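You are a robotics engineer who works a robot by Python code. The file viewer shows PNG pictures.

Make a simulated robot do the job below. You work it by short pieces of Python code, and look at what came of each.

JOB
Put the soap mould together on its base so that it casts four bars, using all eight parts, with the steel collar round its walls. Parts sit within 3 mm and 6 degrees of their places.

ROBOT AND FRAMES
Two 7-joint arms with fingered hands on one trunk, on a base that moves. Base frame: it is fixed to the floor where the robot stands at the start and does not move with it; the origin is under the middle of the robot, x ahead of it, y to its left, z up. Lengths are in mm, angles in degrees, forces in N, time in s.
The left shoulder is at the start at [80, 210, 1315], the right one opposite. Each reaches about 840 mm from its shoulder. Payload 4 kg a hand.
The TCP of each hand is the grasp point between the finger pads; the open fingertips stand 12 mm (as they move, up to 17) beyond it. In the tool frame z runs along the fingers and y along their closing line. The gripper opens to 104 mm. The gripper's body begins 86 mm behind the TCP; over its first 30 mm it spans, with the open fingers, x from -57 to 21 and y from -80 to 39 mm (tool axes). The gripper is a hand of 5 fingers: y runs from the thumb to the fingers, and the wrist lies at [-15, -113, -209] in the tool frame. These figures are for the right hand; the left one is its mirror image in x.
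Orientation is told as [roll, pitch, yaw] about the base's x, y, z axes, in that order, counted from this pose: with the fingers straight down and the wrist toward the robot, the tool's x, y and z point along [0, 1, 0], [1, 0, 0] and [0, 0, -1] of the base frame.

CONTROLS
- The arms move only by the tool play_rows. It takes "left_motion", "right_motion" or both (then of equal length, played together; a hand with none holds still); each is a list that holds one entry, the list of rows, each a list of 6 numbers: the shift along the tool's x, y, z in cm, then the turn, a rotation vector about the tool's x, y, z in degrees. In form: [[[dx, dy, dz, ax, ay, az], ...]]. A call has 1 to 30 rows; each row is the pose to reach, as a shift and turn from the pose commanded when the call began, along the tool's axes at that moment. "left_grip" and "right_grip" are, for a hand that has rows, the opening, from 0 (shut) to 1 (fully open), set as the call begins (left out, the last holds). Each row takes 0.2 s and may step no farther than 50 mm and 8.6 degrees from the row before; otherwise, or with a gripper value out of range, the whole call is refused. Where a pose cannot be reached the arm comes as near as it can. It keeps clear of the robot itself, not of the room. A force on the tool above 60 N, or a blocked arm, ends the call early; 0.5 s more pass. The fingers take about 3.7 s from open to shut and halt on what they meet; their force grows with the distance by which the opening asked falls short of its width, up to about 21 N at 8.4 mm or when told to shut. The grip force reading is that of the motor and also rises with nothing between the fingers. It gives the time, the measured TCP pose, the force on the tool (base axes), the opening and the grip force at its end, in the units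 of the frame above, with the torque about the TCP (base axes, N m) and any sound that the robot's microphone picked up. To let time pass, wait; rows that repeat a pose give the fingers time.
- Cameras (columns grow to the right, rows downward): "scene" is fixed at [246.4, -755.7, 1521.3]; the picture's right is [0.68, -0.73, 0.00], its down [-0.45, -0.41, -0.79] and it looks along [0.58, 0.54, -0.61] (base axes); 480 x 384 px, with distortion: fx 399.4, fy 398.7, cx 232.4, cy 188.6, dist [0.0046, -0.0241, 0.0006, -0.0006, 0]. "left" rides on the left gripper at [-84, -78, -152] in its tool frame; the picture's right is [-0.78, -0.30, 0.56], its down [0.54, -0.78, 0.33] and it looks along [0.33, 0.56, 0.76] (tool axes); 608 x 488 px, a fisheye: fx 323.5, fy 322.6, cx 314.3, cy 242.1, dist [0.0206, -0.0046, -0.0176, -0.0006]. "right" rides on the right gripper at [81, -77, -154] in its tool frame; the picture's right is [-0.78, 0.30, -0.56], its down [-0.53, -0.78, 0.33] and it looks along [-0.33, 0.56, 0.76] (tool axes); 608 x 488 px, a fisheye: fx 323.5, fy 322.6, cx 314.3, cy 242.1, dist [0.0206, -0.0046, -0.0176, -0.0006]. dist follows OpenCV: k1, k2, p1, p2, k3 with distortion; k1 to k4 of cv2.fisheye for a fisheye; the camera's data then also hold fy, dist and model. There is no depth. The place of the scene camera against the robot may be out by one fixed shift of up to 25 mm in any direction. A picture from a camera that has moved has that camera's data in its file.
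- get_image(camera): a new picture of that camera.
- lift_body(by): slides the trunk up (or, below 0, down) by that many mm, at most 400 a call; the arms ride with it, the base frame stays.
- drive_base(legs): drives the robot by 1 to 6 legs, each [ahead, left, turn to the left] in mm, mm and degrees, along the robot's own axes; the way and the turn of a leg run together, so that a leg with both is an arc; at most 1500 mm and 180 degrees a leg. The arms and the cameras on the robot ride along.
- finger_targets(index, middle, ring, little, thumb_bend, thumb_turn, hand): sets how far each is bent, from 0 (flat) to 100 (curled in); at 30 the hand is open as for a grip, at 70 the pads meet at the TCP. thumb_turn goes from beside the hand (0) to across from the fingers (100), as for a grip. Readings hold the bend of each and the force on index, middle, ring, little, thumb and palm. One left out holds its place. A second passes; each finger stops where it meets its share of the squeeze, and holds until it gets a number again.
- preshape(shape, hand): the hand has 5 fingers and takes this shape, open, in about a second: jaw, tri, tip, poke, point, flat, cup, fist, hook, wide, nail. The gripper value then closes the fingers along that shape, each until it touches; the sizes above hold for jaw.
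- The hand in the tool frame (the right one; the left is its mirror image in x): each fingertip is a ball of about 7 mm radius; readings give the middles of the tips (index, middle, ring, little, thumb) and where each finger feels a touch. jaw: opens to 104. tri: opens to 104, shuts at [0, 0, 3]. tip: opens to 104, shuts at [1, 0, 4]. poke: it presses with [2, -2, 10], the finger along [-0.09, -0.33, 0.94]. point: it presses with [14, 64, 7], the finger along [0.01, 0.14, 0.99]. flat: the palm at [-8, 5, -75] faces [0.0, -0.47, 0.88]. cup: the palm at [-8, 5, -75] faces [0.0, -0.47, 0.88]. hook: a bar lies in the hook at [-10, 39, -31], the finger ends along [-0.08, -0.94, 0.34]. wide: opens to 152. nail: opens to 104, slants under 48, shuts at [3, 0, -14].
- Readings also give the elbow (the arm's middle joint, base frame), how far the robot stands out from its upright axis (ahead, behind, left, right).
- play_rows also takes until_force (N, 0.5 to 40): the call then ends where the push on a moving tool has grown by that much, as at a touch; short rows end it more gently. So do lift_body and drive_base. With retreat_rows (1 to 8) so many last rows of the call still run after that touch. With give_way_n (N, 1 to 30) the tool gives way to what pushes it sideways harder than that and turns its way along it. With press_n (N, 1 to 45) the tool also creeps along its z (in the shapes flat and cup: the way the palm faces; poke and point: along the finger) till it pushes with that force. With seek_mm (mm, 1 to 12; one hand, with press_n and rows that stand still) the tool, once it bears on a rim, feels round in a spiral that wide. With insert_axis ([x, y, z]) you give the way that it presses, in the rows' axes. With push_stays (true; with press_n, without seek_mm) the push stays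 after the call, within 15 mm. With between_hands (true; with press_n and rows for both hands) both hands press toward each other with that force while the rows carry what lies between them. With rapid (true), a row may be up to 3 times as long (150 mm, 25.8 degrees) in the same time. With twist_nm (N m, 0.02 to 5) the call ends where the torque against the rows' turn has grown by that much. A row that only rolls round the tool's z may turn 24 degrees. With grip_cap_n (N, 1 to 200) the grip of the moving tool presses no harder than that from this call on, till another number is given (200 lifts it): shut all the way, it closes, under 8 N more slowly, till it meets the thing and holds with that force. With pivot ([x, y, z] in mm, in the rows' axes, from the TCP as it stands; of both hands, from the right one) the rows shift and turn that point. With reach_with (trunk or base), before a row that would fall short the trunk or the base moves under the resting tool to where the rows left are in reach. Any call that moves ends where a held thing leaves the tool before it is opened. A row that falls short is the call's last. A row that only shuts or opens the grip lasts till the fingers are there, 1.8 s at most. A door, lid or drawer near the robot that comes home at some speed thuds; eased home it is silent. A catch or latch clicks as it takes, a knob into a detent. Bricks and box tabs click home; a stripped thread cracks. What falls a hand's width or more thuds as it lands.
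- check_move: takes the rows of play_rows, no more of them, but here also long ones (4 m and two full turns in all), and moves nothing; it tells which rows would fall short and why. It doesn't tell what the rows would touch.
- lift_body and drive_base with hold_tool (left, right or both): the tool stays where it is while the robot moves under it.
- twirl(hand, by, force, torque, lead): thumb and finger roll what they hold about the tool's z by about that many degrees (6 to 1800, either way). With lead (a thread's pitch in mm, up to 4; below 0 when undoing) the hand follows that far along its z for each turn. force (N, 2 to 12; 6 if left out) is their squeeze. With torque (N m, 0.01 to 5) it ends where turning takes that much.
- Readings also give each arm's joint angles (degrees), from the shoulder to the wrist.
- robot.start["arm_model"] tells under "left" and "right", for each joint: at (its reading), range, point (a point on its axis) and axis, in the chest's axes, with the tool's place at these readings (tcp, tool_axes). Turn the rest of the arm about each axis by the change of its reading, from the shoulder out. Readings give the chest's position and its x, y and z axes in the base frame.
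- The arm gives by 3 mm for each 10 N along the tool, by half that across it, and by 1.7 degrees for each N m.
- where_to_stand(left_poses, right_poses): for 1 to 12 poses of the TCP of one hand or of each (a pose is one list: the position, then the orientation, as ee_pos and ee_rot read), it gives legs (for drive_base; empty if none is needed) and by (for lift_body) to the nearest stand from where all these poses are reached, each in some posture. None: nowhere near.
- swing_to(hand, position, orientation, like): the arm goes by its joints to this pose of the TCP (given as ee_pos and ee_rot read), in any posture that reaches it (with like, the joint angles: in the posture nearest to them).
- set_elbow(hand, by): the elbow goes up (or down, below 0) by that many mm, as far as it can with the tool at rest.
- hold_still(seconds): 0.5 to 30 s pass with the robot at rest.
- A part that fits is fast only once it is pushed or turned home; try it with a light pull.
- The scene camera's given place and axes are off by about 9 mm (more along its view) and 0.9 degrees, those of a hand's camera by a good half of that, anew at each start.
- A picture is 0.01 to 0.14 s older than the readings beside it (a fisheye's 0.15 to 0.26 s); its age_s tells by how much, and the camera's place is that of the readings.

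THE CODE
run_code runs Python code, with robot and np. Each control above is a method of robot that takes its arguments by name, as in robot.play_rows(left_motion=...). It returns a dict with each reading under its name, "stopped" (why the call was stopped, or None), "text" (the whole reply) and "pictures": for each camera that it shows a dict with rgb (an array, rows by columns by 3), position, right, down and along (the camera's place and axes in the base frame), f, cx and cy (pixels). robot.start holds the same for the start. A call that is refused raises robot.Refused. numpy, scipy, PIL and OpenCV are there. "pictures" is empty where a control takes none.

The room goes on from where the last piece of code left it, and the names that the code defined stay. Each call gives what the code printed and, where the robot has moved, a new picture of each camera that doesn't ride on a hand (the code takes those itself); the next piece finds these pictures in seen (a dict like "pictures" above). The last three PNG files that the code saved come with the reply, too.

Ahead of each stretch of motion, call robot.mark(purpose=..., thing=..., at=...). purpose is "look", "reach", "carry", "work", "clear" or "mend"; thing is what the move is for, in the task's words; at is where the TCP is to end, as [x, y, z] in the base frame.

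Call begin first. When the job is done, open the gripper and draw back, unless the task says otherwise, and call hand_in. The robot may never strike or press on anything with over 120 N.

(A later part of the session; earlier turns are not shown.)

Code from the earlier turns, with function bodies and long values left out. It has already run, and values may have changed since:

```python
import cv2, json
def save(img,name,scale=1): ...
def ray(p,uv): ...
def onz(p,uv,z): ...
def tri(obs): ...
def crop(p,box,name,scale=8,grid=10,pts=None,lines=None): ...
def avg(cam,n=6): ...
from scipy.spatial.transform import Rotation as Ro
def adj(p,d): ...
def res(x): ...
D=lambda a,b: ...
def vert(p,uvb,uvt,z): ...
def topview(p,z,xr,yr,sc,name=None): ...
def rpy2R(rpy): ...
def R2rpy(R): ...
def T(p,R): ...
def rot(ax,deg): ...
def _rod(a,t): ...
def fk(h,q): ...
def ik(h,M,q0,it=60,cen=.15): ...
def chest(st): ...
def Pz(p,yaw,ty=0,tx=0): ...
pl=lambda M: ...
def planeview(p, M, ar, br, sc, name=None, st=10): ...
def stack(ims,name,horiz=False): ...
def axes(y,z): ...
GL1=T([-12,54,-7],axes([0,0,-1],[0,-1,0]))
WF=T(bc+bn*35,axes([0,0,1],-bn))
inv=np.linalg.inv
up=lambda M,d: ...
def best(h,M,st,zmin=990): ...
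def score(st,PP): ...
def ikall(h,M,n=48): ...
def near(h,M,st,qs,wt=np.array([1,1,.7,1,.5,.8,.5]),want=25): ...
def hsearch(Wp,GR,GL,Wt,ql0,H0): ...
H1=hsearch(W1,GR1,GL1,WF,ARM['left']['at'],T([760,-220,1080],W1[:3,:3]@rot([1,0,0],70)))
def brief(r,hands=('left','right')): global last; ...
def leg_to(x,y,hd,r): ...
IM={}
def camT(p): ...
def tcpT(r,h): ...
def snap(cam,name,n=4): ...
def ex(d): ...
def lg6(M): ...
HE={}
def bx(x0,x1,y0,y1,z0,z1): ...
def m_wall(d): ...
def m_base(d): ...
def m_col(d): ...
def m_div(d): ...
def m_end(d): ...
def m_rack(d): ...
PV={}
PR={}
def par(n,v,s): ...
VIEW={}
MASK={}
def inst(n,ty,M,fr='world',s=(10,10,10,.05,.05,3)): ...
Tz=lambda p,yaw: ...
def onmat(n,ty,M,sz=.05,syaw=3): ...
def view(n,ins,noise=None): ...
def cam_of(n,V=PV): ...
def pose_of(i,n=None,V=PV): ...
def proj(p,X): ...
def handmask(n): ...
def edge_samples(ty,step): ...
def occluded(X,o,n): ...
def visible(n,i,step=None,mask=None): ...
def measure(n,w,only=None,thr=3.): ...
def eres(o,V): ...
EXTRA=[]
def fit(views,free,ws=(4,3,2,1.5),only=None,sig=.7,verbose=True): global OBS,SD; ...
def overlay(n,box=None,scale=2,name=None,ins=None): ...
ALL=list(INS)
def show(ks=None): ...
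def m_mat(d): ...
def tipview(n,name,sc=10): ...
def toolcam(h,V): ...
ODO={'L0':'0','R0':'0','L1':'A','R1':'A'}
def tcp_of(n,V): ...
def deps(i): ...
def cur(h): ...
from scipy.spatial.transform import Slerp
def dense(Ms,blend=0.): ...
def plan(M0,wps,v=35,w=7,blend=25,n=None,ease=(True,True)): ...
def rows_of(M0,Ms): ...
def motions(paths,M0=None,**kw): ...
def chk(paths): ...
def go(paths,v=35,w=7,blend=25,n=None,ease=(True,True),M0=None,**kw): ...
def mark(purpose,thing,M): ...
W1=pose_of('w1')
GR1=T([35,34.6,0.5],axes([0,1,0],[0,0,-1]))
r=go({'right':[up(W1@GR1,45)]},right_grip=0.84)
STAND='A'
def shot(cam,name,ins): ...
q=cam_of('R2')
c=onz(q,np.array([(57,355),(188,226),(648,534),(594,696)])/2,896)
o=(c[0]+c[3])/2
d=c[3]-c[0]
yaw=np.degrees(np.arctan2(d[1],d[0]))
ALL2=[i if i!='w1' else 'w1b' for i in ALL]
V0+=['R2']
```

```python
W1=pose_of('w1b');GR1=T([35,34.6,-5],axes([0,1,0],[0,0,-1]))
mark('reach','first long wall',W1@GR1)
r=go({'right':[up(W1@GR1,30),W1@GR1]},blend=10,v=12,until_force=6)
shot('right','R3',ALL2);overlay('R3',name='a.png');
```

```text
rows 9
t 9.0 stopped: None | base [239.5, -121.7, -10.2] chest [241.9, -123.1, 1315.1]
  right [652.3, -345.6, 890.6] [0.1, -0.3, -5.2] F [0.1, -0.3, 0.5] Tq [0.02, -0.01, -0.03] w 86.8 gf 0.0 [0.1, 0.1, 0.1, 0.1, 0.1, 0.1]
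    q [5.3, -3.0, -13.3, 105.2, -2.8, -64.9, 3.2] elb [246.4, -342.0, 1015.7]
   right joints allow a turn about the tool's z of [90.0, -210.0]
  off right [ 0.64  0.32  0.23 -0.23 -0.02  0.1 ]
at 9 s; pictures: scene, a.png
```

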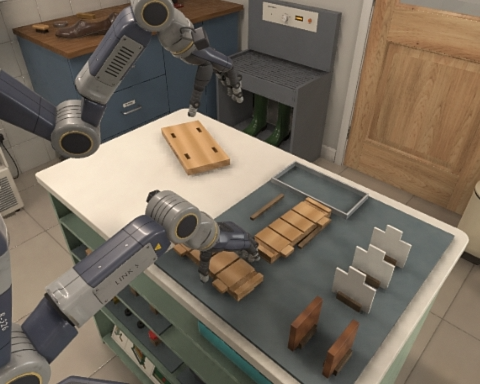

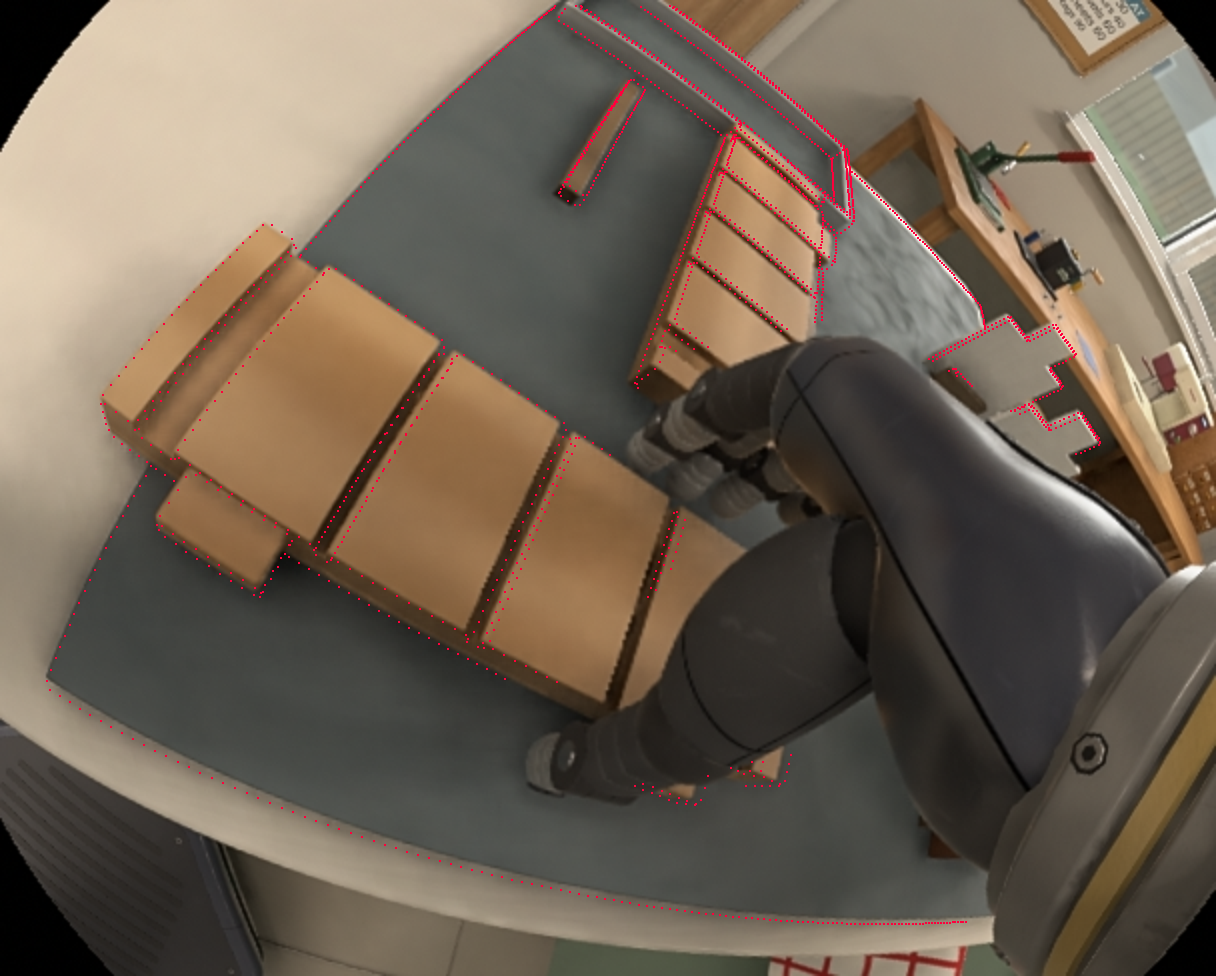

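```python
Z=[[[0,0,0,0,0,0]]]
r=robot.play_rows(right_motion=Z,right_grip=0.0);brief(r,['right']);print(r['right_fingertips'],r['right_bend'])
V0+=['R3'];fit(V0,list(PV),ws=(3,1.5,1.5));show(['wall','he_left','he_right','p_w1b','p_w2','p_base','p_mat','n_R2','n_R3'])
def held(name,ty,h,M,s=(5,5,5,4,4,4)): inst(name,ty,M,h,s)
held('w1r','wall','right',inv(GR1))
REST=[i for i in ALL if i!='w1']
shot('right','R4',REST+['w1r']);fit(['R4'],['p_w1r','n_R4'],ws=(6,4,2,1.5));show();print(PV['p_w1r'].round(2));overlay('R4',name='a.png');
```

```text
t 10.7 stopped: None | base [239.4, -121.7, -10.2] chest [241.8, -123.0, 1315.1]
  right [652.0, -345.7, 890.5] [0.0, -0.2, -5.2] F [-0.3, -0.1, 0.4] Tq [0.01, 0.08, 0.02] w 63.0 gf 21.1 [10.3, 5.7, 2.8, 0.1, 19.2, 0.0]
    q [5.4, -3.0, -13.2, 105.2, -2.7, -65.0, 3.1] elb [246.4, -342.0, 1015.7]
   left_mean force [0.04, 0.11, 0.1]
   right_mean force [-0.05, 0.04, -0.05]
   right_touch [[5.5, 37.5, 3.9], [-10.9, 36.8, 4.2], [-27.6, 36.7, 1.6], None, [-0.1, -32.2, 3.3]]
   right joints allow a turn about the tool's z of [90.0, -210.0]
[[5.3, 41.4, 4.0], [-11.3, 42.0, 3.8], [-28.0, 42.7, 0.6], [-42.0, 36.7, -11.0], [0.7, -37.4, 2.7]] [44.0, 43.0, 44.0, 48.0, 48.0, 99.0]
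res {'S0': (1148, 0.12), 'L0': (758, 0.12), 'R0': (609, 0.14), 'L1': (832, 0.11), 'R1': (1198, 0.13), 'R2': (1193, 0.14), 'R3': (910, 0.16)}
wall [218.19  69.38  15.36  19.82  40.24  91.22  12.79  42.65   4.58   4.79  65.43  29.3   14.8    7.68   8.93] sd 
he_left [-10.61   2.85   5.5   -0.26   0.08   0.23] sd [0.58 0.54 0.97 0.11 0.11 0.11]
he_right [1.96 4.18 2.5  0.   0.1  0.45] sd [0.49 0.51 1.03 0.1  0.08 0.11]
p_w1b [ 622.  -307.2  893.5] [  0.13  -0.05 -95.25] sd [0.6  0.69 1.04 0.16 0.1  0.13]
p_w2 [ 837.9 -410.3  894.1] [ 0.    0.   -3.19] sd [0.92 0.57 1.03 0.05 0.04 0.14]
p_base [944.6  61.6 889.7] [  0.01  -0.   -23.2 ] sd [1.19 1.12 1.26 0.05 0.05 0.2 ]
p_mat [ 817.6 -436.9  874.1] [-0.03 -0.01 -0.44] sd [1.41 0.68 1.07 0.05 0.04 0.13]
n_R2 [ 0.93  0.41  0.73 -0.02  0.02 -0.08] sd 
n_R3 [-1.13 -0.91 -1.36 -0.04 -0.03  0.06] sd 
res {'R4': (900, 0.15)}
p_w1r [ 36.8 -34.   -2.5] [ 179.81   -0.04 -178.87] sd [0.06 0.06 0.13 0.15 0.09 0.05]
n_R4 [-1.03 -0.63 -1.37 -0.1  -0.07  0.01] sd 
[-1.81  0.64 -2.47 -0.19  0.05 -1.13]
at 11 s; pictures: scene, a.png
```

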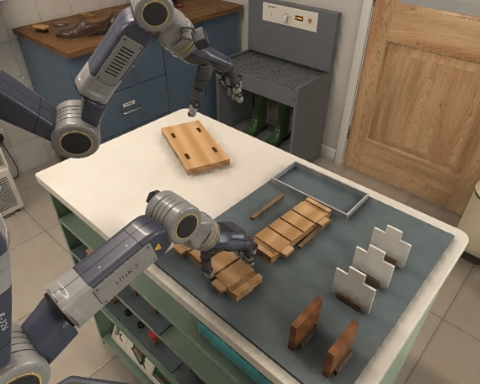

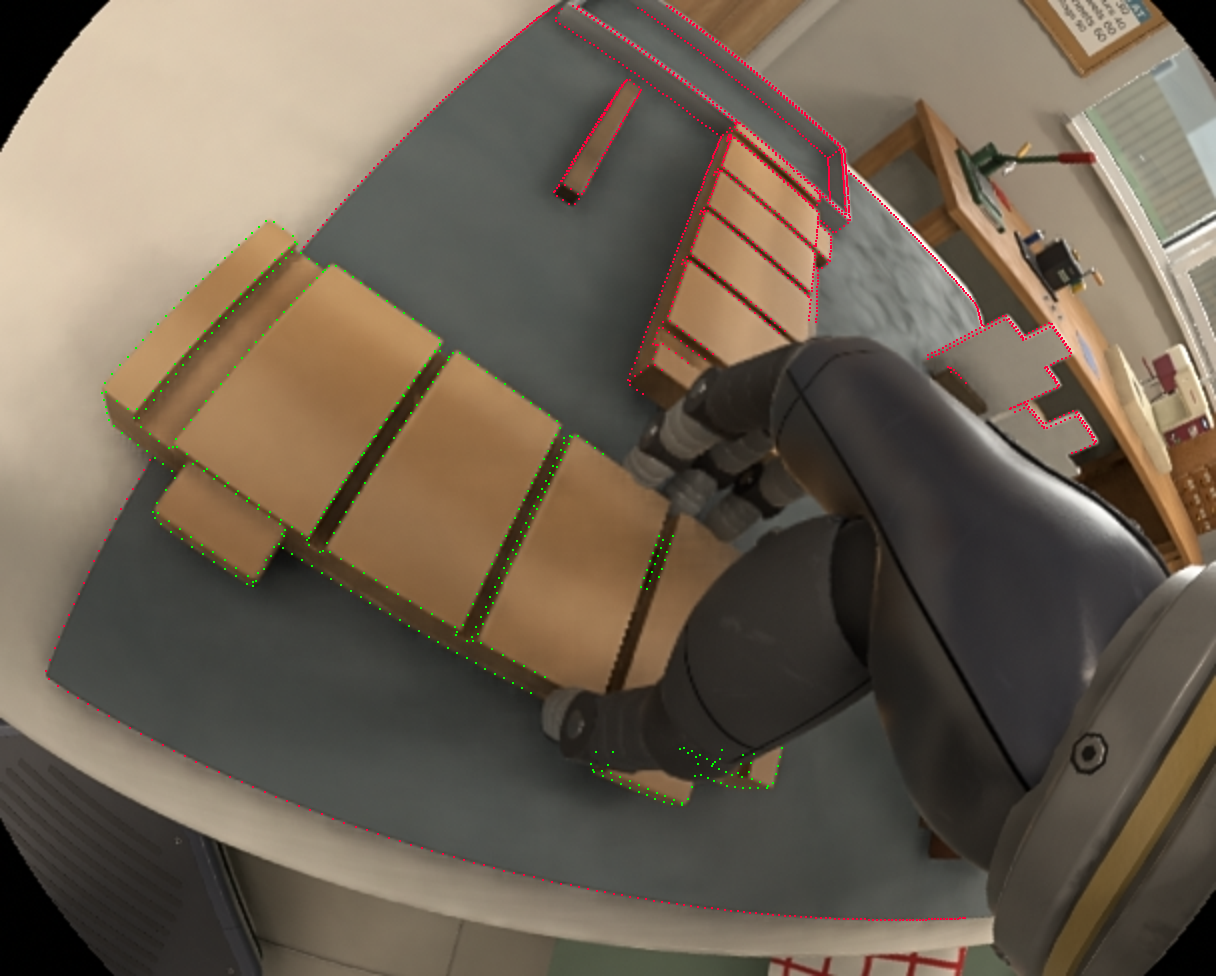

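```python
def meanT(A,B,w=.5): return A@ex(lg6(inv(A)@B)*w)
NS=[.7,.7,.7,.12,.12,.12]
def view(n,ins,noise=None):
    VIEW[n]=list(ins);p=IM[n]
    if p['cam']!='scene':
        p['tcp']=meanT(camT(p)@inv(HE[p['cam']]),tcpT(p['r'],p['cam']));old=PV.get('n_'+n);par('n_'+n,np.zeros(6),np.array(NS))
    p['cT']=camT(p)
for n in ['L0','R0','L1','R1','R2','R3','R4']:
    old=IM[n]['tcp']@ex(PV['n_'+n]);view(n,VIEW[n]);PV['n_'+n]=lg6(inv(IM[n]['tcp'])@old)
for c in('left','right','scene'):
    PV['he_'+c]=np.r_[PV['he_'+c][:6],0,0,0,0];PR['he_'+c]=(np.zeros(10),np.r_[PR['he_'+c][1][:6],1.5,1.5,1.5,.5])
def cam_of(n,V=PV):
    p=IM[n];c=p['cam'];e=V['he_'+c]
    M=p['cT']@ex(e) if c=='scene' else tcp_of(n,V)@HE[c]@ex(e)
    q=dict(p);q['position']=M[:3,3];q['right'],q['down'],q['along']=M[:3,:3].T
    q['f']=p['f']+e[6];q['fy']=p['fy']+e[6];q['cx']=p['cx']+e[7];q['cy']=p['cy']+e[8];q['dist']=p['dist'].copy();q['dist'][0]+=e[9]/100
    return q
def toolcam(h,V):
    q=cam_of('L0' if h=='left' else 'R0',V);M=HE[h]@ex(V['he_'+h]);q['position']=M[:3,3];q['right'],q['down'],q['along']=M[:3,:3].T;return q
def touch_con(i,r,h,axis,mid,s=.5):
    tc=r[h+'_touch'];a=np.mean([t for t in tc[:4] if t is not None],0);b=np.array(tc[4]);c=np.r_[(a+b)/2,1]
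    EXTRA.append((lambda V:np.array([((inv(pose_of(i,None,V))@c)[axis]-mid(V))/s]),['p_'+i]))
touch_con('w1r',r,'right',1,lambda V:V['wall'][1]/2)
V0+=['R4'];fit(V0,list(PV),ws=(1.5,1.5,1.2));show(['wall','base','he_left','he_right','he_scene','p_w1b','p_w1r','p_w2','p_base','p_mat','n_R1','n_R2','n_R3','n_R4','o_0'])
for fn,k in EXTRA:print(fn(PV).round(1))
```

```text
res {'S0': (1154, 0.11), 'L0': (742, 0.12), 'R0': (607, 0.13), 'L1': (823, 0.11), 'R1': (1175, 0.13), 'R2': (1128, 0.14), 'R3': (878, 0.15), 'R4': (892, 0.14)}
wall [218.49  69.49  15.4   19.88  40.16  91.35  12.83  42.73   4.6    4.86  65.54  29.35  14.85   7.7    8.92] sd 
base [128.13 256.08  20.85  42.34  65.04   9.5   31.24] sd 
he_left [-10.94   2.37   6.66  -0.2    0.02   0.05   0.27  -0.69  -0.98   0.09] sd [0.69 0.61 1.33 0.18 0.17 0.13 0.97 1.02 0.93 0.17]
he_right [ 2.04  4.4   4.83  0.04  0.15  0.31  0.64 -0.11  0.39 -0.18] sd [0.49 0.56 0.77 0.15 0.16 0.11 0.49 0.88 0.72 0.12]
he_scene [-7.85 -7.29 18.81 -0.2   0.04  0.35  1.05  0.49  0.17 -0.03] sd [1.99 1.7  3.31 0.21 0.21 0.1  1.3  1.28 1.34 0.48]
p_w1b [ 623.3 -308.5  891.3] [  0.11  -0.04 -95.08] sd [0.58 0.53 0.86 0.17 0.1  0.14]
p_w1r [ 35.6 -32.3  -0.5] [ 179.82    0.   -179.03] sd [0.52 0.4  0.75 0.2  0.13 0.14]
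p_w2 [ 839.7 -411.1  891.9] [ 0.01  0.   -3.03] sd [0.71 0.62 0.86 0.05 0.04 0.14]
p_base [945.3  61.6 887.2] [  0.01  -0.01 -22.97] sd [1.33 1.18 1.19 0.05 0.05 0.21]
p_mat [ 820.  -437.8  871.8] [-0.02 -0.01 -0.28] sd [1.25 0.71 0.91 0.05 0.04 0.13]
n_R1 [0.59 0.84 0.91 0.17 0.02 0.04] sd 
n_R2 [ 0.95  0.79  0.47 -0.03  0.04 -0.09] sd 
n_R3 [-0.72 -0.89 -0.93 -0.   -0.05  0.1 ] sd 
n_R4 [-0.57 -0.62 -0.84 -0.09 -0.05  0.03] sd 
o_0 [ 1.83  0.85 -0.09] sd 
[ 0.4  0.4 -1.2  0.6  0.   1.   0.4  0.3]
[-0.6 -0.2  0.1 -0.5 -0.2  0.5 -0.6  0.3]
[1.4]
at 11 s; pictures: none, as the robot has not moved
```

```python
def cur(h): return meanT(camT(robot.get_image(camera=h)['pictures'][h])@inv(HE[h]),tcpT(last,h))
GR1=inv(pose_of('w1r'))
mark('carry','first long wall',H1@GR1)
M=cur('right');M[:3,3]+=[4,0,35]
r=go({'right':[M]},v=12);print(r['right_touch'])
def hfit(n,i,ws=(6,4,2,1.5),extra=[]):
    fit([n],['p_'+i,'n_'+n]+extra,ws=ws);show();print('change in hand',PV['p_'+i].round(2))
held('w1r2','wall','right',pose_of('w1r'));shot('right','R5',REST+['w1r2']);hfit('R5','w1r2');overlay('R5',name='a.png');
```

```text
rows 5
t 12.1 stopped: None | base [239.5, -121.7, -10.2] chest [242.2, -123.1, 1315.1]
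  right [658.3, -346.9, 925.7] [-0.1, -0.4, -5.3] F [-0.1, 0.4, -1.3] Tq [-0.12, 0.02, -0.01] w 62.4 gf 21.2 [10.3, 5.8, 3.0, 0.0, 19.0, 0.0]
    q [4.9, 0.5, -13.5, 109.2, -2.5, -72.3, 3.8] elb [260.7, -343.4, 1016.1]
   right_touch [[6.6, 36.5, 3.4], [-10.9, 37.0, 4.0], [-27.9, 36.2, 0.3], None, [1.3, -32.7, 2.7]]
   right joints allow a turn about the tool's z of [80.0, -210.0]
  off right [-1.01  1.76 -0.2  -0.2  -0.13  0.11]
[[6.6, 36.5, 3.4], [-10.9, 37.0, 4.0], [-27.9, 36.2, 0.3], None, [1.3, -32.7, 2.7]]
res {'R5': (972, 0.15)}
p_w1r2 [ 35.7 -32.4   1.2] [-179.97    2.02 -178.88] sd [0.07 0.06 0.13 0.15 0.09 0.05]
n_R5 [ 0.55 -1.08  0.41  0.07 -0.04 -0.01] sd 
change in hand [-0.12 -0.05 -1.67  0.2  -2.02 -0.15]
at 12 s; pictures: scene, a.png
```

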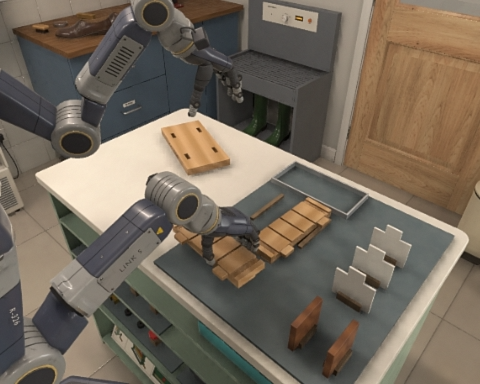

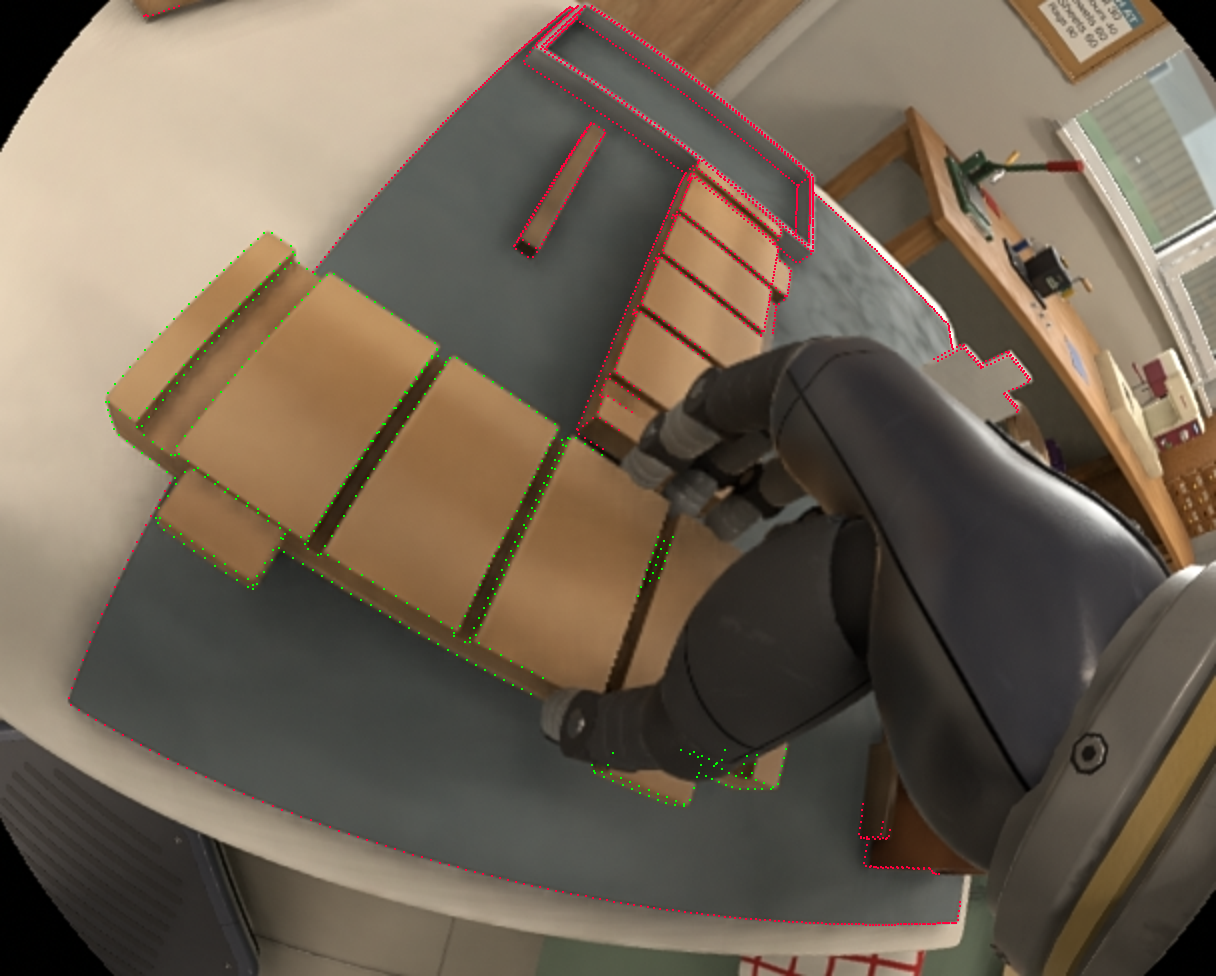

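```python
GR1=inv(pose_of('w1r2'))
back=lambda M,d:M@T([0,0,-d],np.eye(3))
GL1=T([-12,56,-7.6],axes([0,0,-1],[0,-1,0]))
paths={'right':[H1@GR1],'left':[back(H1@GL1,60)]}
m=motions(paths,v=25,w=6);print(robot.check_move(**m)['text'])
r=go(paths,v=25,w=6,left_grip=0.46);print(r['left_fingertips'])
held('w1r3','wall','right',pose_of('w1r2'));shot('right','R6',REST+['w1r3']);shot('left','L6',REST+['w1r3']);IM['L6']['mate']={'right':'R6'}
overlay('R6',name='a.png');overlay('L6',name='b.png');
```

```text
every row is in reach
left fingertips at the last pose, as now bent (base frame): [[833.0, -303.0, 1029.0], [832.0, -287.0, 1023.0], [835.0, -270.0, 1020.0], [846.0, -250.0, 1029.0], [756.0, -275.0, 1113.0]]
right fingertips at the last pose, as now bent (base frame): [[765.0, -333.0, 1060.0], [768.0, -349.0, 1065.0], [766.0, -365.0, 1072.0], [757.0, -378.0, 1084.0], [706.0, -359.0, 1013.0]]
rows 11
t 15.5 stopped: None | base [239.4, -121.7, -10.2] chest [241.8, -122.7, 1315.7]
  right [732.5, -349.3, 1038.7] [-20.7, -37.9, 19.5] F [0.5, 0.0, -2.3] Tq [-0.06, -0.03, 0.0] w 61.2 gf 21.5 [10.2, 5.8, 3.3, 0.1, 20.6, 0.1]
    q [4.2, -6.1, -8.7, 113.6, 15.5, -31.3, -32.8] elb [230.1, -332.1, 1017.8]
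  left [795.6, -285.4, 1071.9] [-25.5, 46.5, -15.5] F [0.9, 0.7, 0.5] Tq [-0.01, -0.01, 0.01] w 48.3 gf 0.0 [0.0, 0.0, 0.0, 0.0, 0.0, 0.0]
    q [-18.3, 77.3, 5.4, 18.8, 15.9, -97.7, 30.9] elb [605.0, -66.0, 1227.6]
   right_touch [[6.1, 37.6, 4.3], [-11.0, 36.9, 3.9], [-26.9, 37.5, 0.8], None, [-0.1, -33.0, 3.1]]
   left joints allow a turn about the tool's z of [50.0, -10.0]
   right joints allow a turn about the tool's z of [0.0, -280.0]
  off right [ 0.28 -0.64 -1.32 -0.07  0.55 -0.07]
  off left [-0.32 -1.19  0.04 -0.05  0.17 -0.01]
[[-5.7, 31.2, 4.1], [11.4, 30.5, 3.9], [26.9, 31.8, 0.6], [41.8, 32.4, -12.2], [0.0, -32.6, 3.2]]
at 16 s; pictures: scene, a.png, b.png
```

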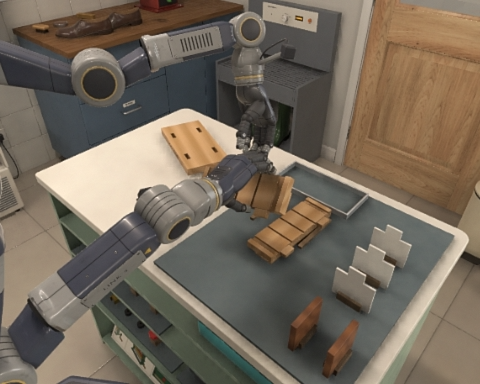

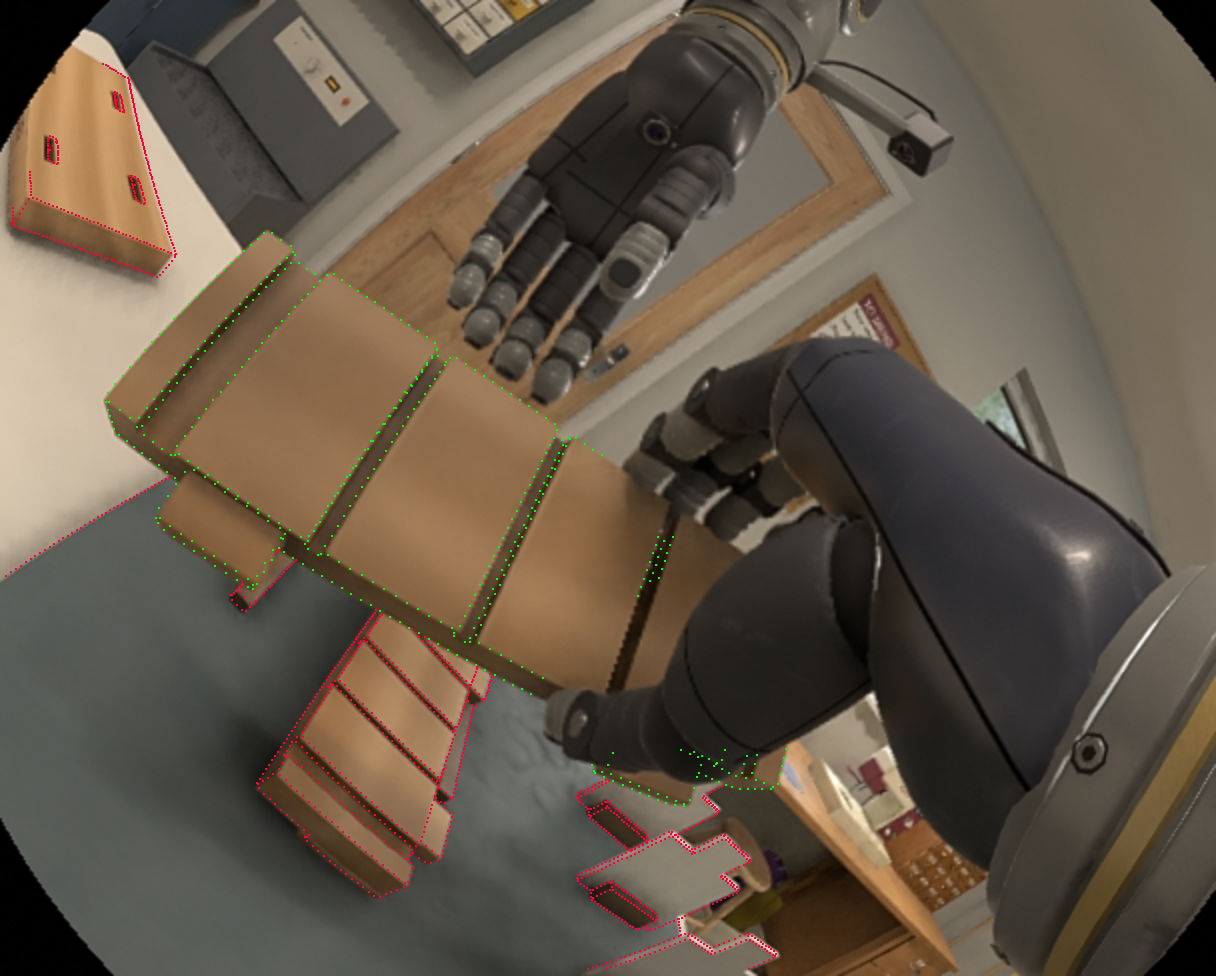

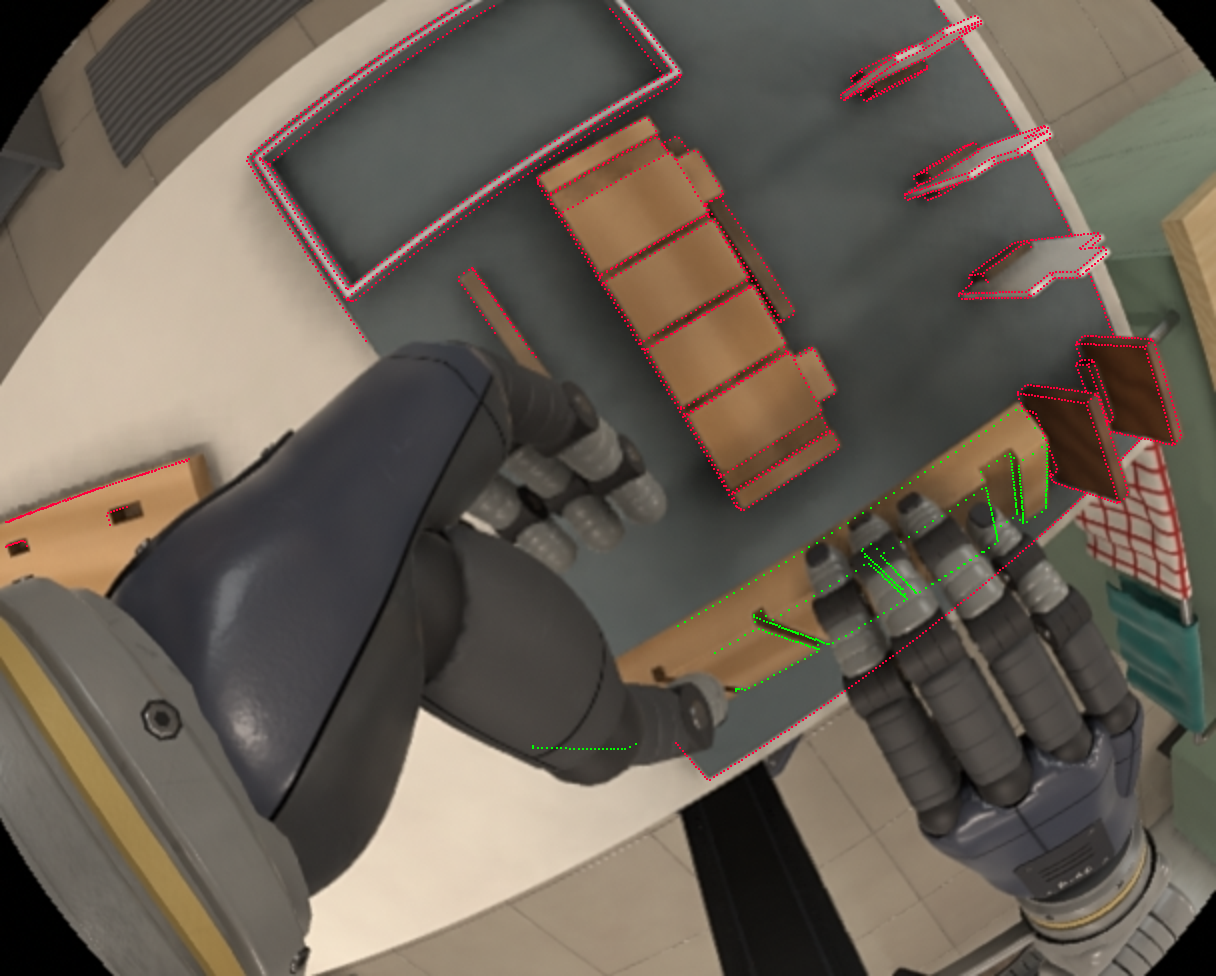

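```python
_hm=handmask
def handmask(n):
    m=_hm(n);h=IM[n]['cam']
    if h!='scene':
        fx=(lambda u:u) if h=='right' else (lambda u:634-u)
        cv2.fillPoly(m,[np.array([(fx(u),v) for u,v in[(425,340),(385,378),(345,396),(315,390),(290,380),(300,345),(330,320),(380,280)]],np.int32)],1)
    return m
MASK['L6']=[[(398,270),(455,240),(500,245),(580,350),(585,488),(500,488),(455,420),(402,310)]]
V0+=['R5','R6','L6'];fit(V0,list(PV),ws=(2.5,1.5,1.2));show(['wall','base','col','div','end','he_left','he_right','p_w1r3','p_w2','p_base','p_mat','n_R5','n_R6','n_L6'])
def rel(n,i): return inv(tcp_of(n,PV))@pose_of(i,n)     # object in that picture's tool frame
GL1=T([-10,54.5,-7.6],axes([0,0,-1],[0,-1,0]))
d=rel('L6','w1r3')@GL1;print(lg6(d).round(2))
tg=cur('left')@d
mark('reach','first long wall',tg)
r=go({'left':[back(tg,30),tg]},v=15,blend=10)
shot('left','L7',REST+['w1r3']);IM['L7']['mate']={'right':'R6'};overlay('L7',name='b.png');save(snap('right','R7')['rgb'],'a.png',2)
```

```text
res {'S0': (1153, 0.11), 'L0': (742, 0.13), 'R0': (605, 0.14), 'L1': (834, 0.11), 'R1': (1180, 0.14), 'R2': (1163, 0.15), 'R3': (889, 0.15), 'R4': (880, 0.14), 'R5': (959, 0.14), 'R6': (1055, 0.14), 'L6': (1200, 0.12)}
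wall [218.49  69.46  15.59  20.    40.16  91.35  12.85  42.71   4.63   4.95  65.55  29.29  14.83   7.77   9.12] sd 
base [128.3  256.61  20.97  42.67  65.31  10.13  30.79] sd 
col [110.05 227.49  14.72   3.84] sd 
div [78.04 71.08  3.74 31.37 22.03] sd 
end [77.67 71.38 11.12] sd 
he_left [-10.38   2.16   7.38  -0.23  -0.07  -0.01  -0.14  -0.56  -1.29   0.06] sd [0.53 0.49 0.92 0.13 0.15 0.1  0.66 0.85 0.69 0.12]
he_right [ 1.97  4.27  5.31  0.03  0.22  0.24  0.48  0.24  0.18 -0.11] sd [0.44 0.44 0.56 0.12 0.13 0.08 0.33 0.67 0.6  0.09]
p_w1r3 [ 34.9 -32.3   1.1] [ 179.69    1.62 -179.29] sd [0.41 0.33 0.55 0.15 0.1  0.1 ]
p_w2 [ 840.3 -411.2  891.3] [-0.   -0.   -2.92] sd [0.51 0.48 0.61 0.05 0.04 0.1 ]
p_base [945.6  62.4 886.1] [  0.01  -0.01 -22.89] sd [0.89 1.   0.8  0.05 0.05 0.16]
p_mat [ 820.4 -437.9  871.3] [-0.04 -0.01 -0.2 ] sd [0.97 0.55 0.65 0.04 0.04 0.09]
n_R5 [ 0.47 -0.97  0.45  0.05 -0.01 -0.06] sd 
n_R6 [-0.07  0.54  0.18  0.04 -0.12  0.22] sd 
n_L6 [ 0.05 -0.45  0.15 -0.05  0.07 -0.06] sd 
[-2.17  0.23 61.31  0.41 -0.49 -0.76]
rows 6
t 17.3 stopped: None | base [239.5, -121.7, -10.2] chest [241.7, -122.9, 1315.7]
  left [751.2, -304.2, 1034.4] [-25.6, 47.2, -14.9] F [0.9, 0.0, -0.6] Tq [-0.01, 0.0, 0.01] w 48.3 gf 0.0 [0.0, 0.1, 0.0, 0.1, 0.0, 0.0]
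    q [-22.8, 65.0, 5.9, 35.2, 16.3, -100.8, 35.8] elb [575.9, -75.6, 1169.6]
   right_touch [[6.6, 36.8, 3.2], [-10.9, 36.4, 3.7], [-27.9, 37.0, -0.4], None, [-0.8, -33.2, 3.2]]
   left joints allow a turn about the tool's z of [70.0, -30.0]
  off left [-0.42  1.13 -0.02  0.02  0.05  0.13]
at 17 s; pictures: scene, b.png, a.png
```

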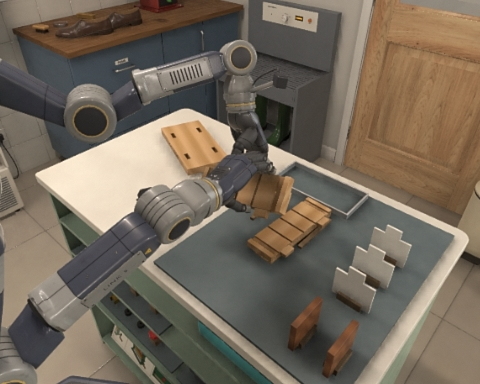

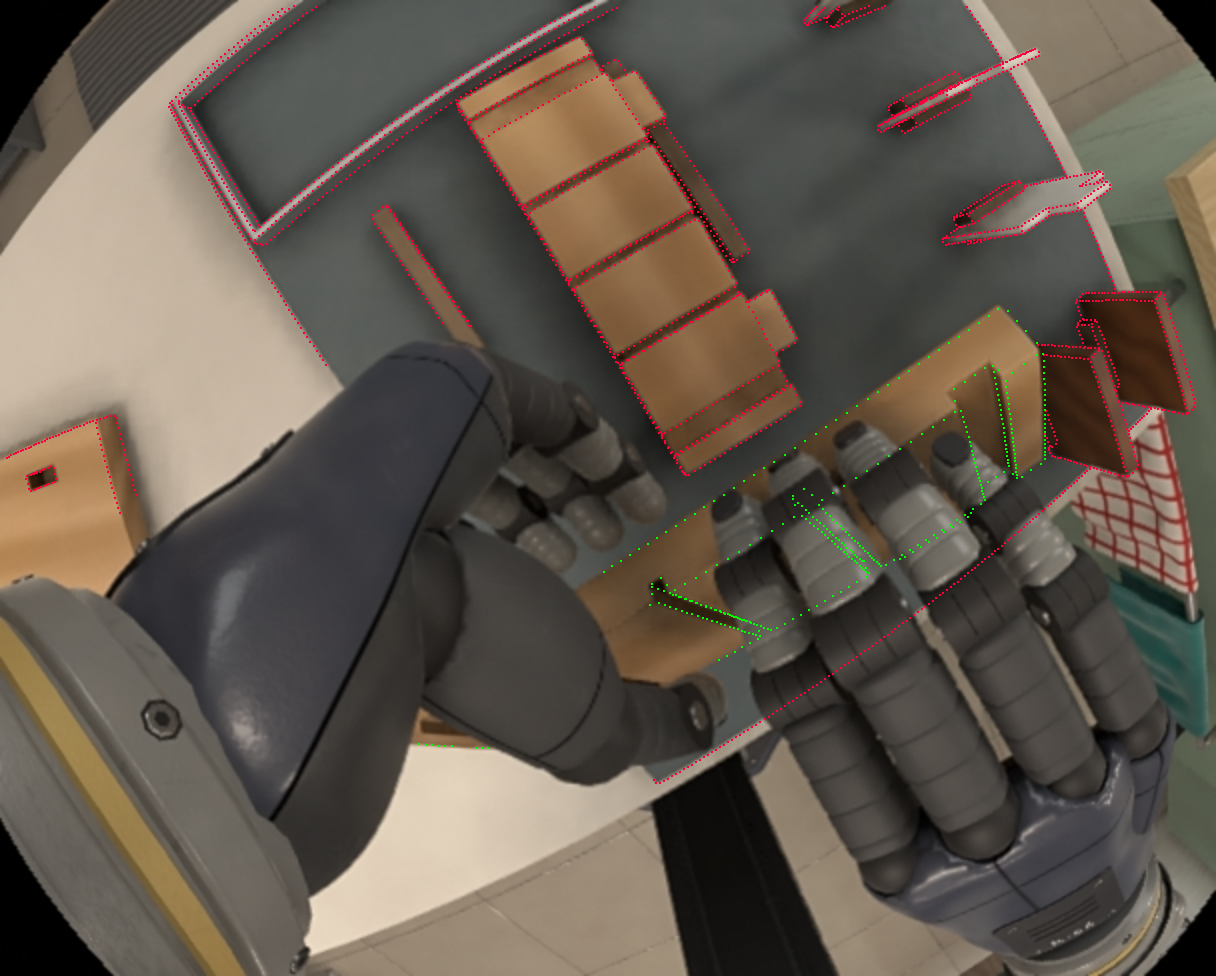

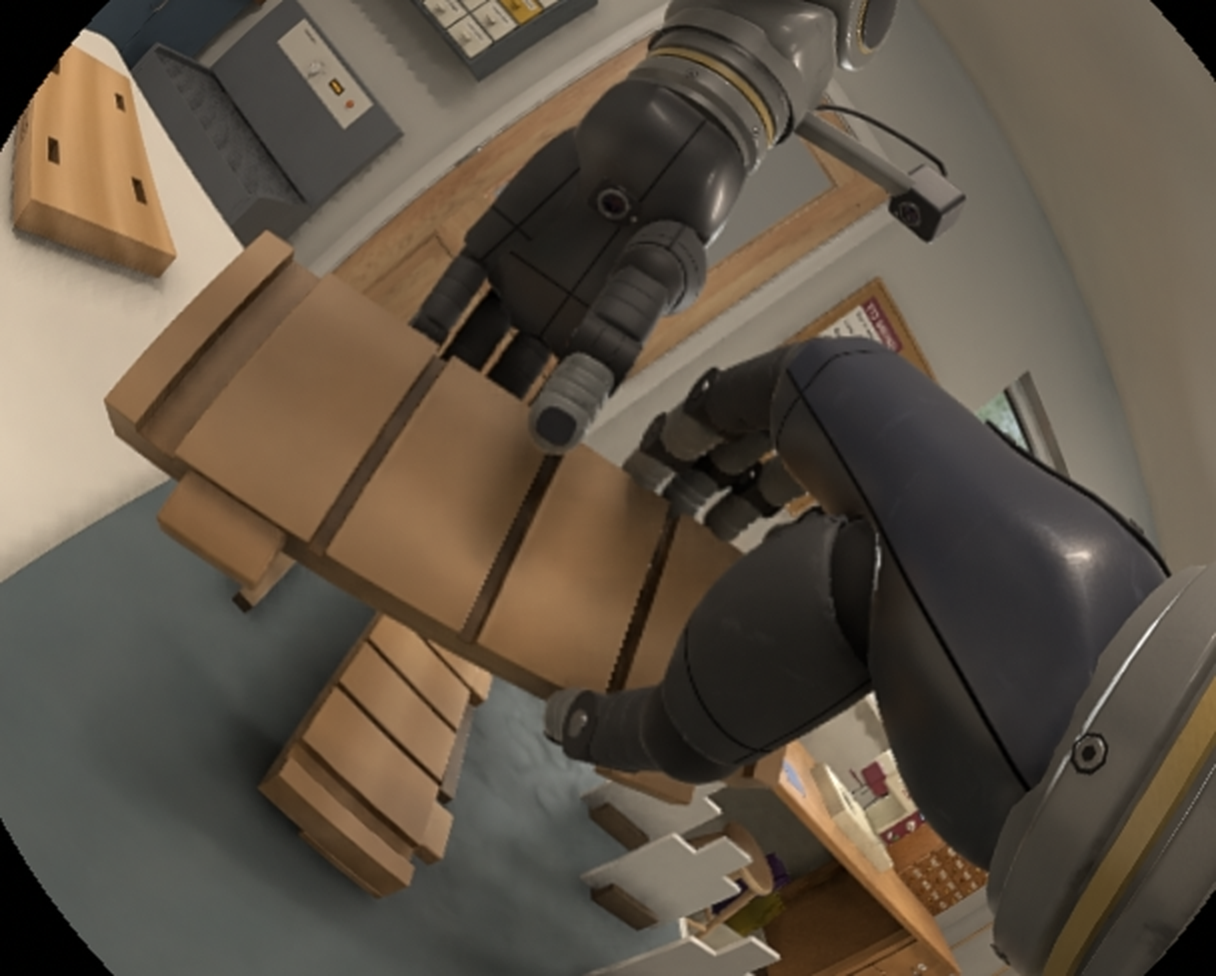

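```python
r=robot.play_rows(left_motion=Z,left_grip=0.0);brief(r);print(r['left_fingertips'],r['left_bend'])
save(snap('left','L8')['rgb'],'b.png',2)
```

```text
t 19.6 stopped: None | base [239.5, -121.7, -10.2] chest [241.7, -122.9, 1315.7]
  left [751.5, -303.8, 1034.4] [-25.7, 47.0, -15.0] F [-0.3, -0.1, 1.4] Tq [-0.07, -0.05, -0.07] w 8.6 gf 20.6 [11.4, 4.5, 3.3, 1.3, 20.0, 0.1]
    q [-22.8, 64.9, 5.9, 35.2, 16.3, -100.7, 35.6] elb [575.9, -75.6, 1169.6]
  right [733.2, -349.0, 1040.7] [-20.5, -37.8, 19.6] F [0.2, -0.4, -3.1] Tq [-0.04, 0.09, 0.06] w 60.6 gf 20.8 [9.6, 5.6, 2.9, 0.1, 20.2, 0.0]
    q [4.2, -5.8, -8.6, 113.5, 15.7, -31.7, -32.8] elb [231.1, -332.5, 1021.1]
   left_mean force [0.16, 0.02, 0.43]
   left_touch [[-6.6, 8.1, 7.1], [11.1, 5.2, 2.7], [27.1, 3.6, 1.1], [42.9, 3.2, -11.9], [0.1, -11.6, 2.7]]
   right_mean force [-0.3, -0.05, -2.18]
   right_touch [[6.5, 36.3, 3.9], [-10.3, 36.1, 3.8], [-28.5, 35.8, 0.5], None, [-0.9, -33.9, 3.6]]
   left joints allow a turn about the tool's z of [70.0, -30.0]
[[-5.8, 9.8, 3.5], [11.3, 10.1, 4.1], [27.3, 9.3, 0.3], [43.4, 7.9, -12.0], [-1.2, -15.2, 3.2]] [67.0, 69.0, 69.0, 70.0, 64.0, 100.0]
at 20 s; pictures: scene, b.png
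```

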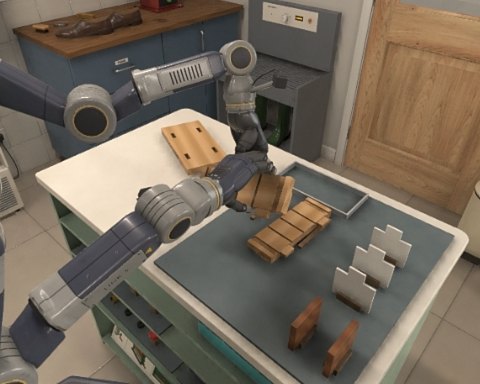

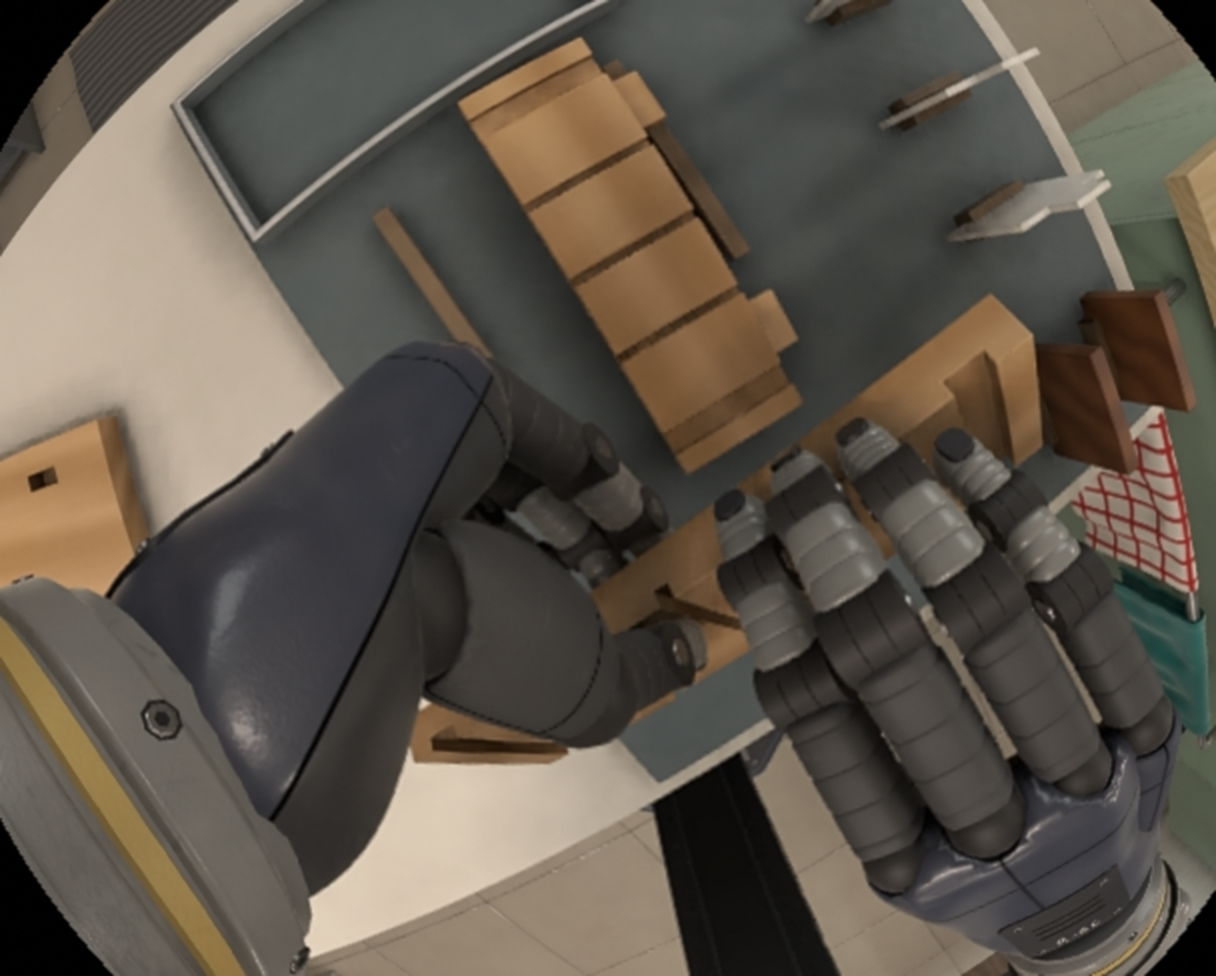

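```python
MR=cur('right');mark('clear','first long wall',back(MR,60))
r=robot.play_rows(right_motion=Z,right_grip=0.84);brief(r)
held('w1l','wall','left',T([0,-3,0],np.eye(3))@inv(GL1))
shot('left','L9',REST+['w1l']);shot('right','R9',REST+['w1l']);IM['R9']['mate']={'left':'L9'}
MASK['L9']=[[(350,245),(420,200),(490,205),(570,290),(608,370),(608,488),(460,488),(425,440),(370,345)]]
MASK['R9']=[[(200,165),(260,80),(330,0),(470,0),(490,120),(400,100),(300,225),(265,232)]]
fit(['L9','R9'],['p_w1l','n_L9','n_R9'],ws=(8,5,3,2,1.5));show();print(PV['p_w1l'].round(2))
overlay('R9',name='a.png');overlay('L9',name='b.png');
```

```text
t 21.1 stopped: None | base [239.5, -121.7, -10.2] chest [241.7, -122.9, 1315.7]
  left [751.1, -302.3, 1032.5] [-25.5, 47.1, -14.8] F [0.3, -0.6, 0.2] Tq [0.06, 0.01, 0.02] w 7.8 gf 21.0 [12.8, 5.4, 2.7, 0.1, 19.0, 0.0]
    q [-22.8, 64.9, 5.9, 35.2, 16.2, -100.7, 35.8] elb [572.5, -71.5, 1169.6]
  right [733.2, -348.9, 1040.9] [-20.7, -38.0, 19.5] F [0.4, 0.6, -0.5] Tq [-0.04, 0.0, 0.0] w 87.5 gf 0.1 [0.1, 0.1, 0.0, 0.1, 0.0, 0.0]
    q [4.2, -5.8, -8.7, 113.5, 15.5, -31.5, -32.6] elb [231.1, -332.5, 1021.1]
   left_mean force [0.03, 0.41, 0.13]
   left_touch [[-7.5, 9.2, 7.0], [10.7, 4.4, 3.1], [26.5, 2.4, -0.3], None, [-1.3, -8.7, 2.8]]
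   right_mean force [0.11, -0.23, -0.96]
   right joints allow a turn about the tool's z of [0.0, -280.0]
res {'L9': (1102, 0.15), 'R9': (970, 0.19)}
p_w1l [-10.6 -12.2  56.5] [-91.85  -0.66 176.12] sd [0.22 0.23 0.21 0.19 0.09 0.07]
n_L9 [-0.14 -0.93 -0.17 -0.05  0.11 -0.01] sd 
n_R9 [ 0.32  0.81  0.52 -0.03  0.16 -0.03] sd 
[ 0.6  -2.02  1.64 -1.87  3.89 -0.59]
at 21 s; pictures: scene, a.png, b.png
```

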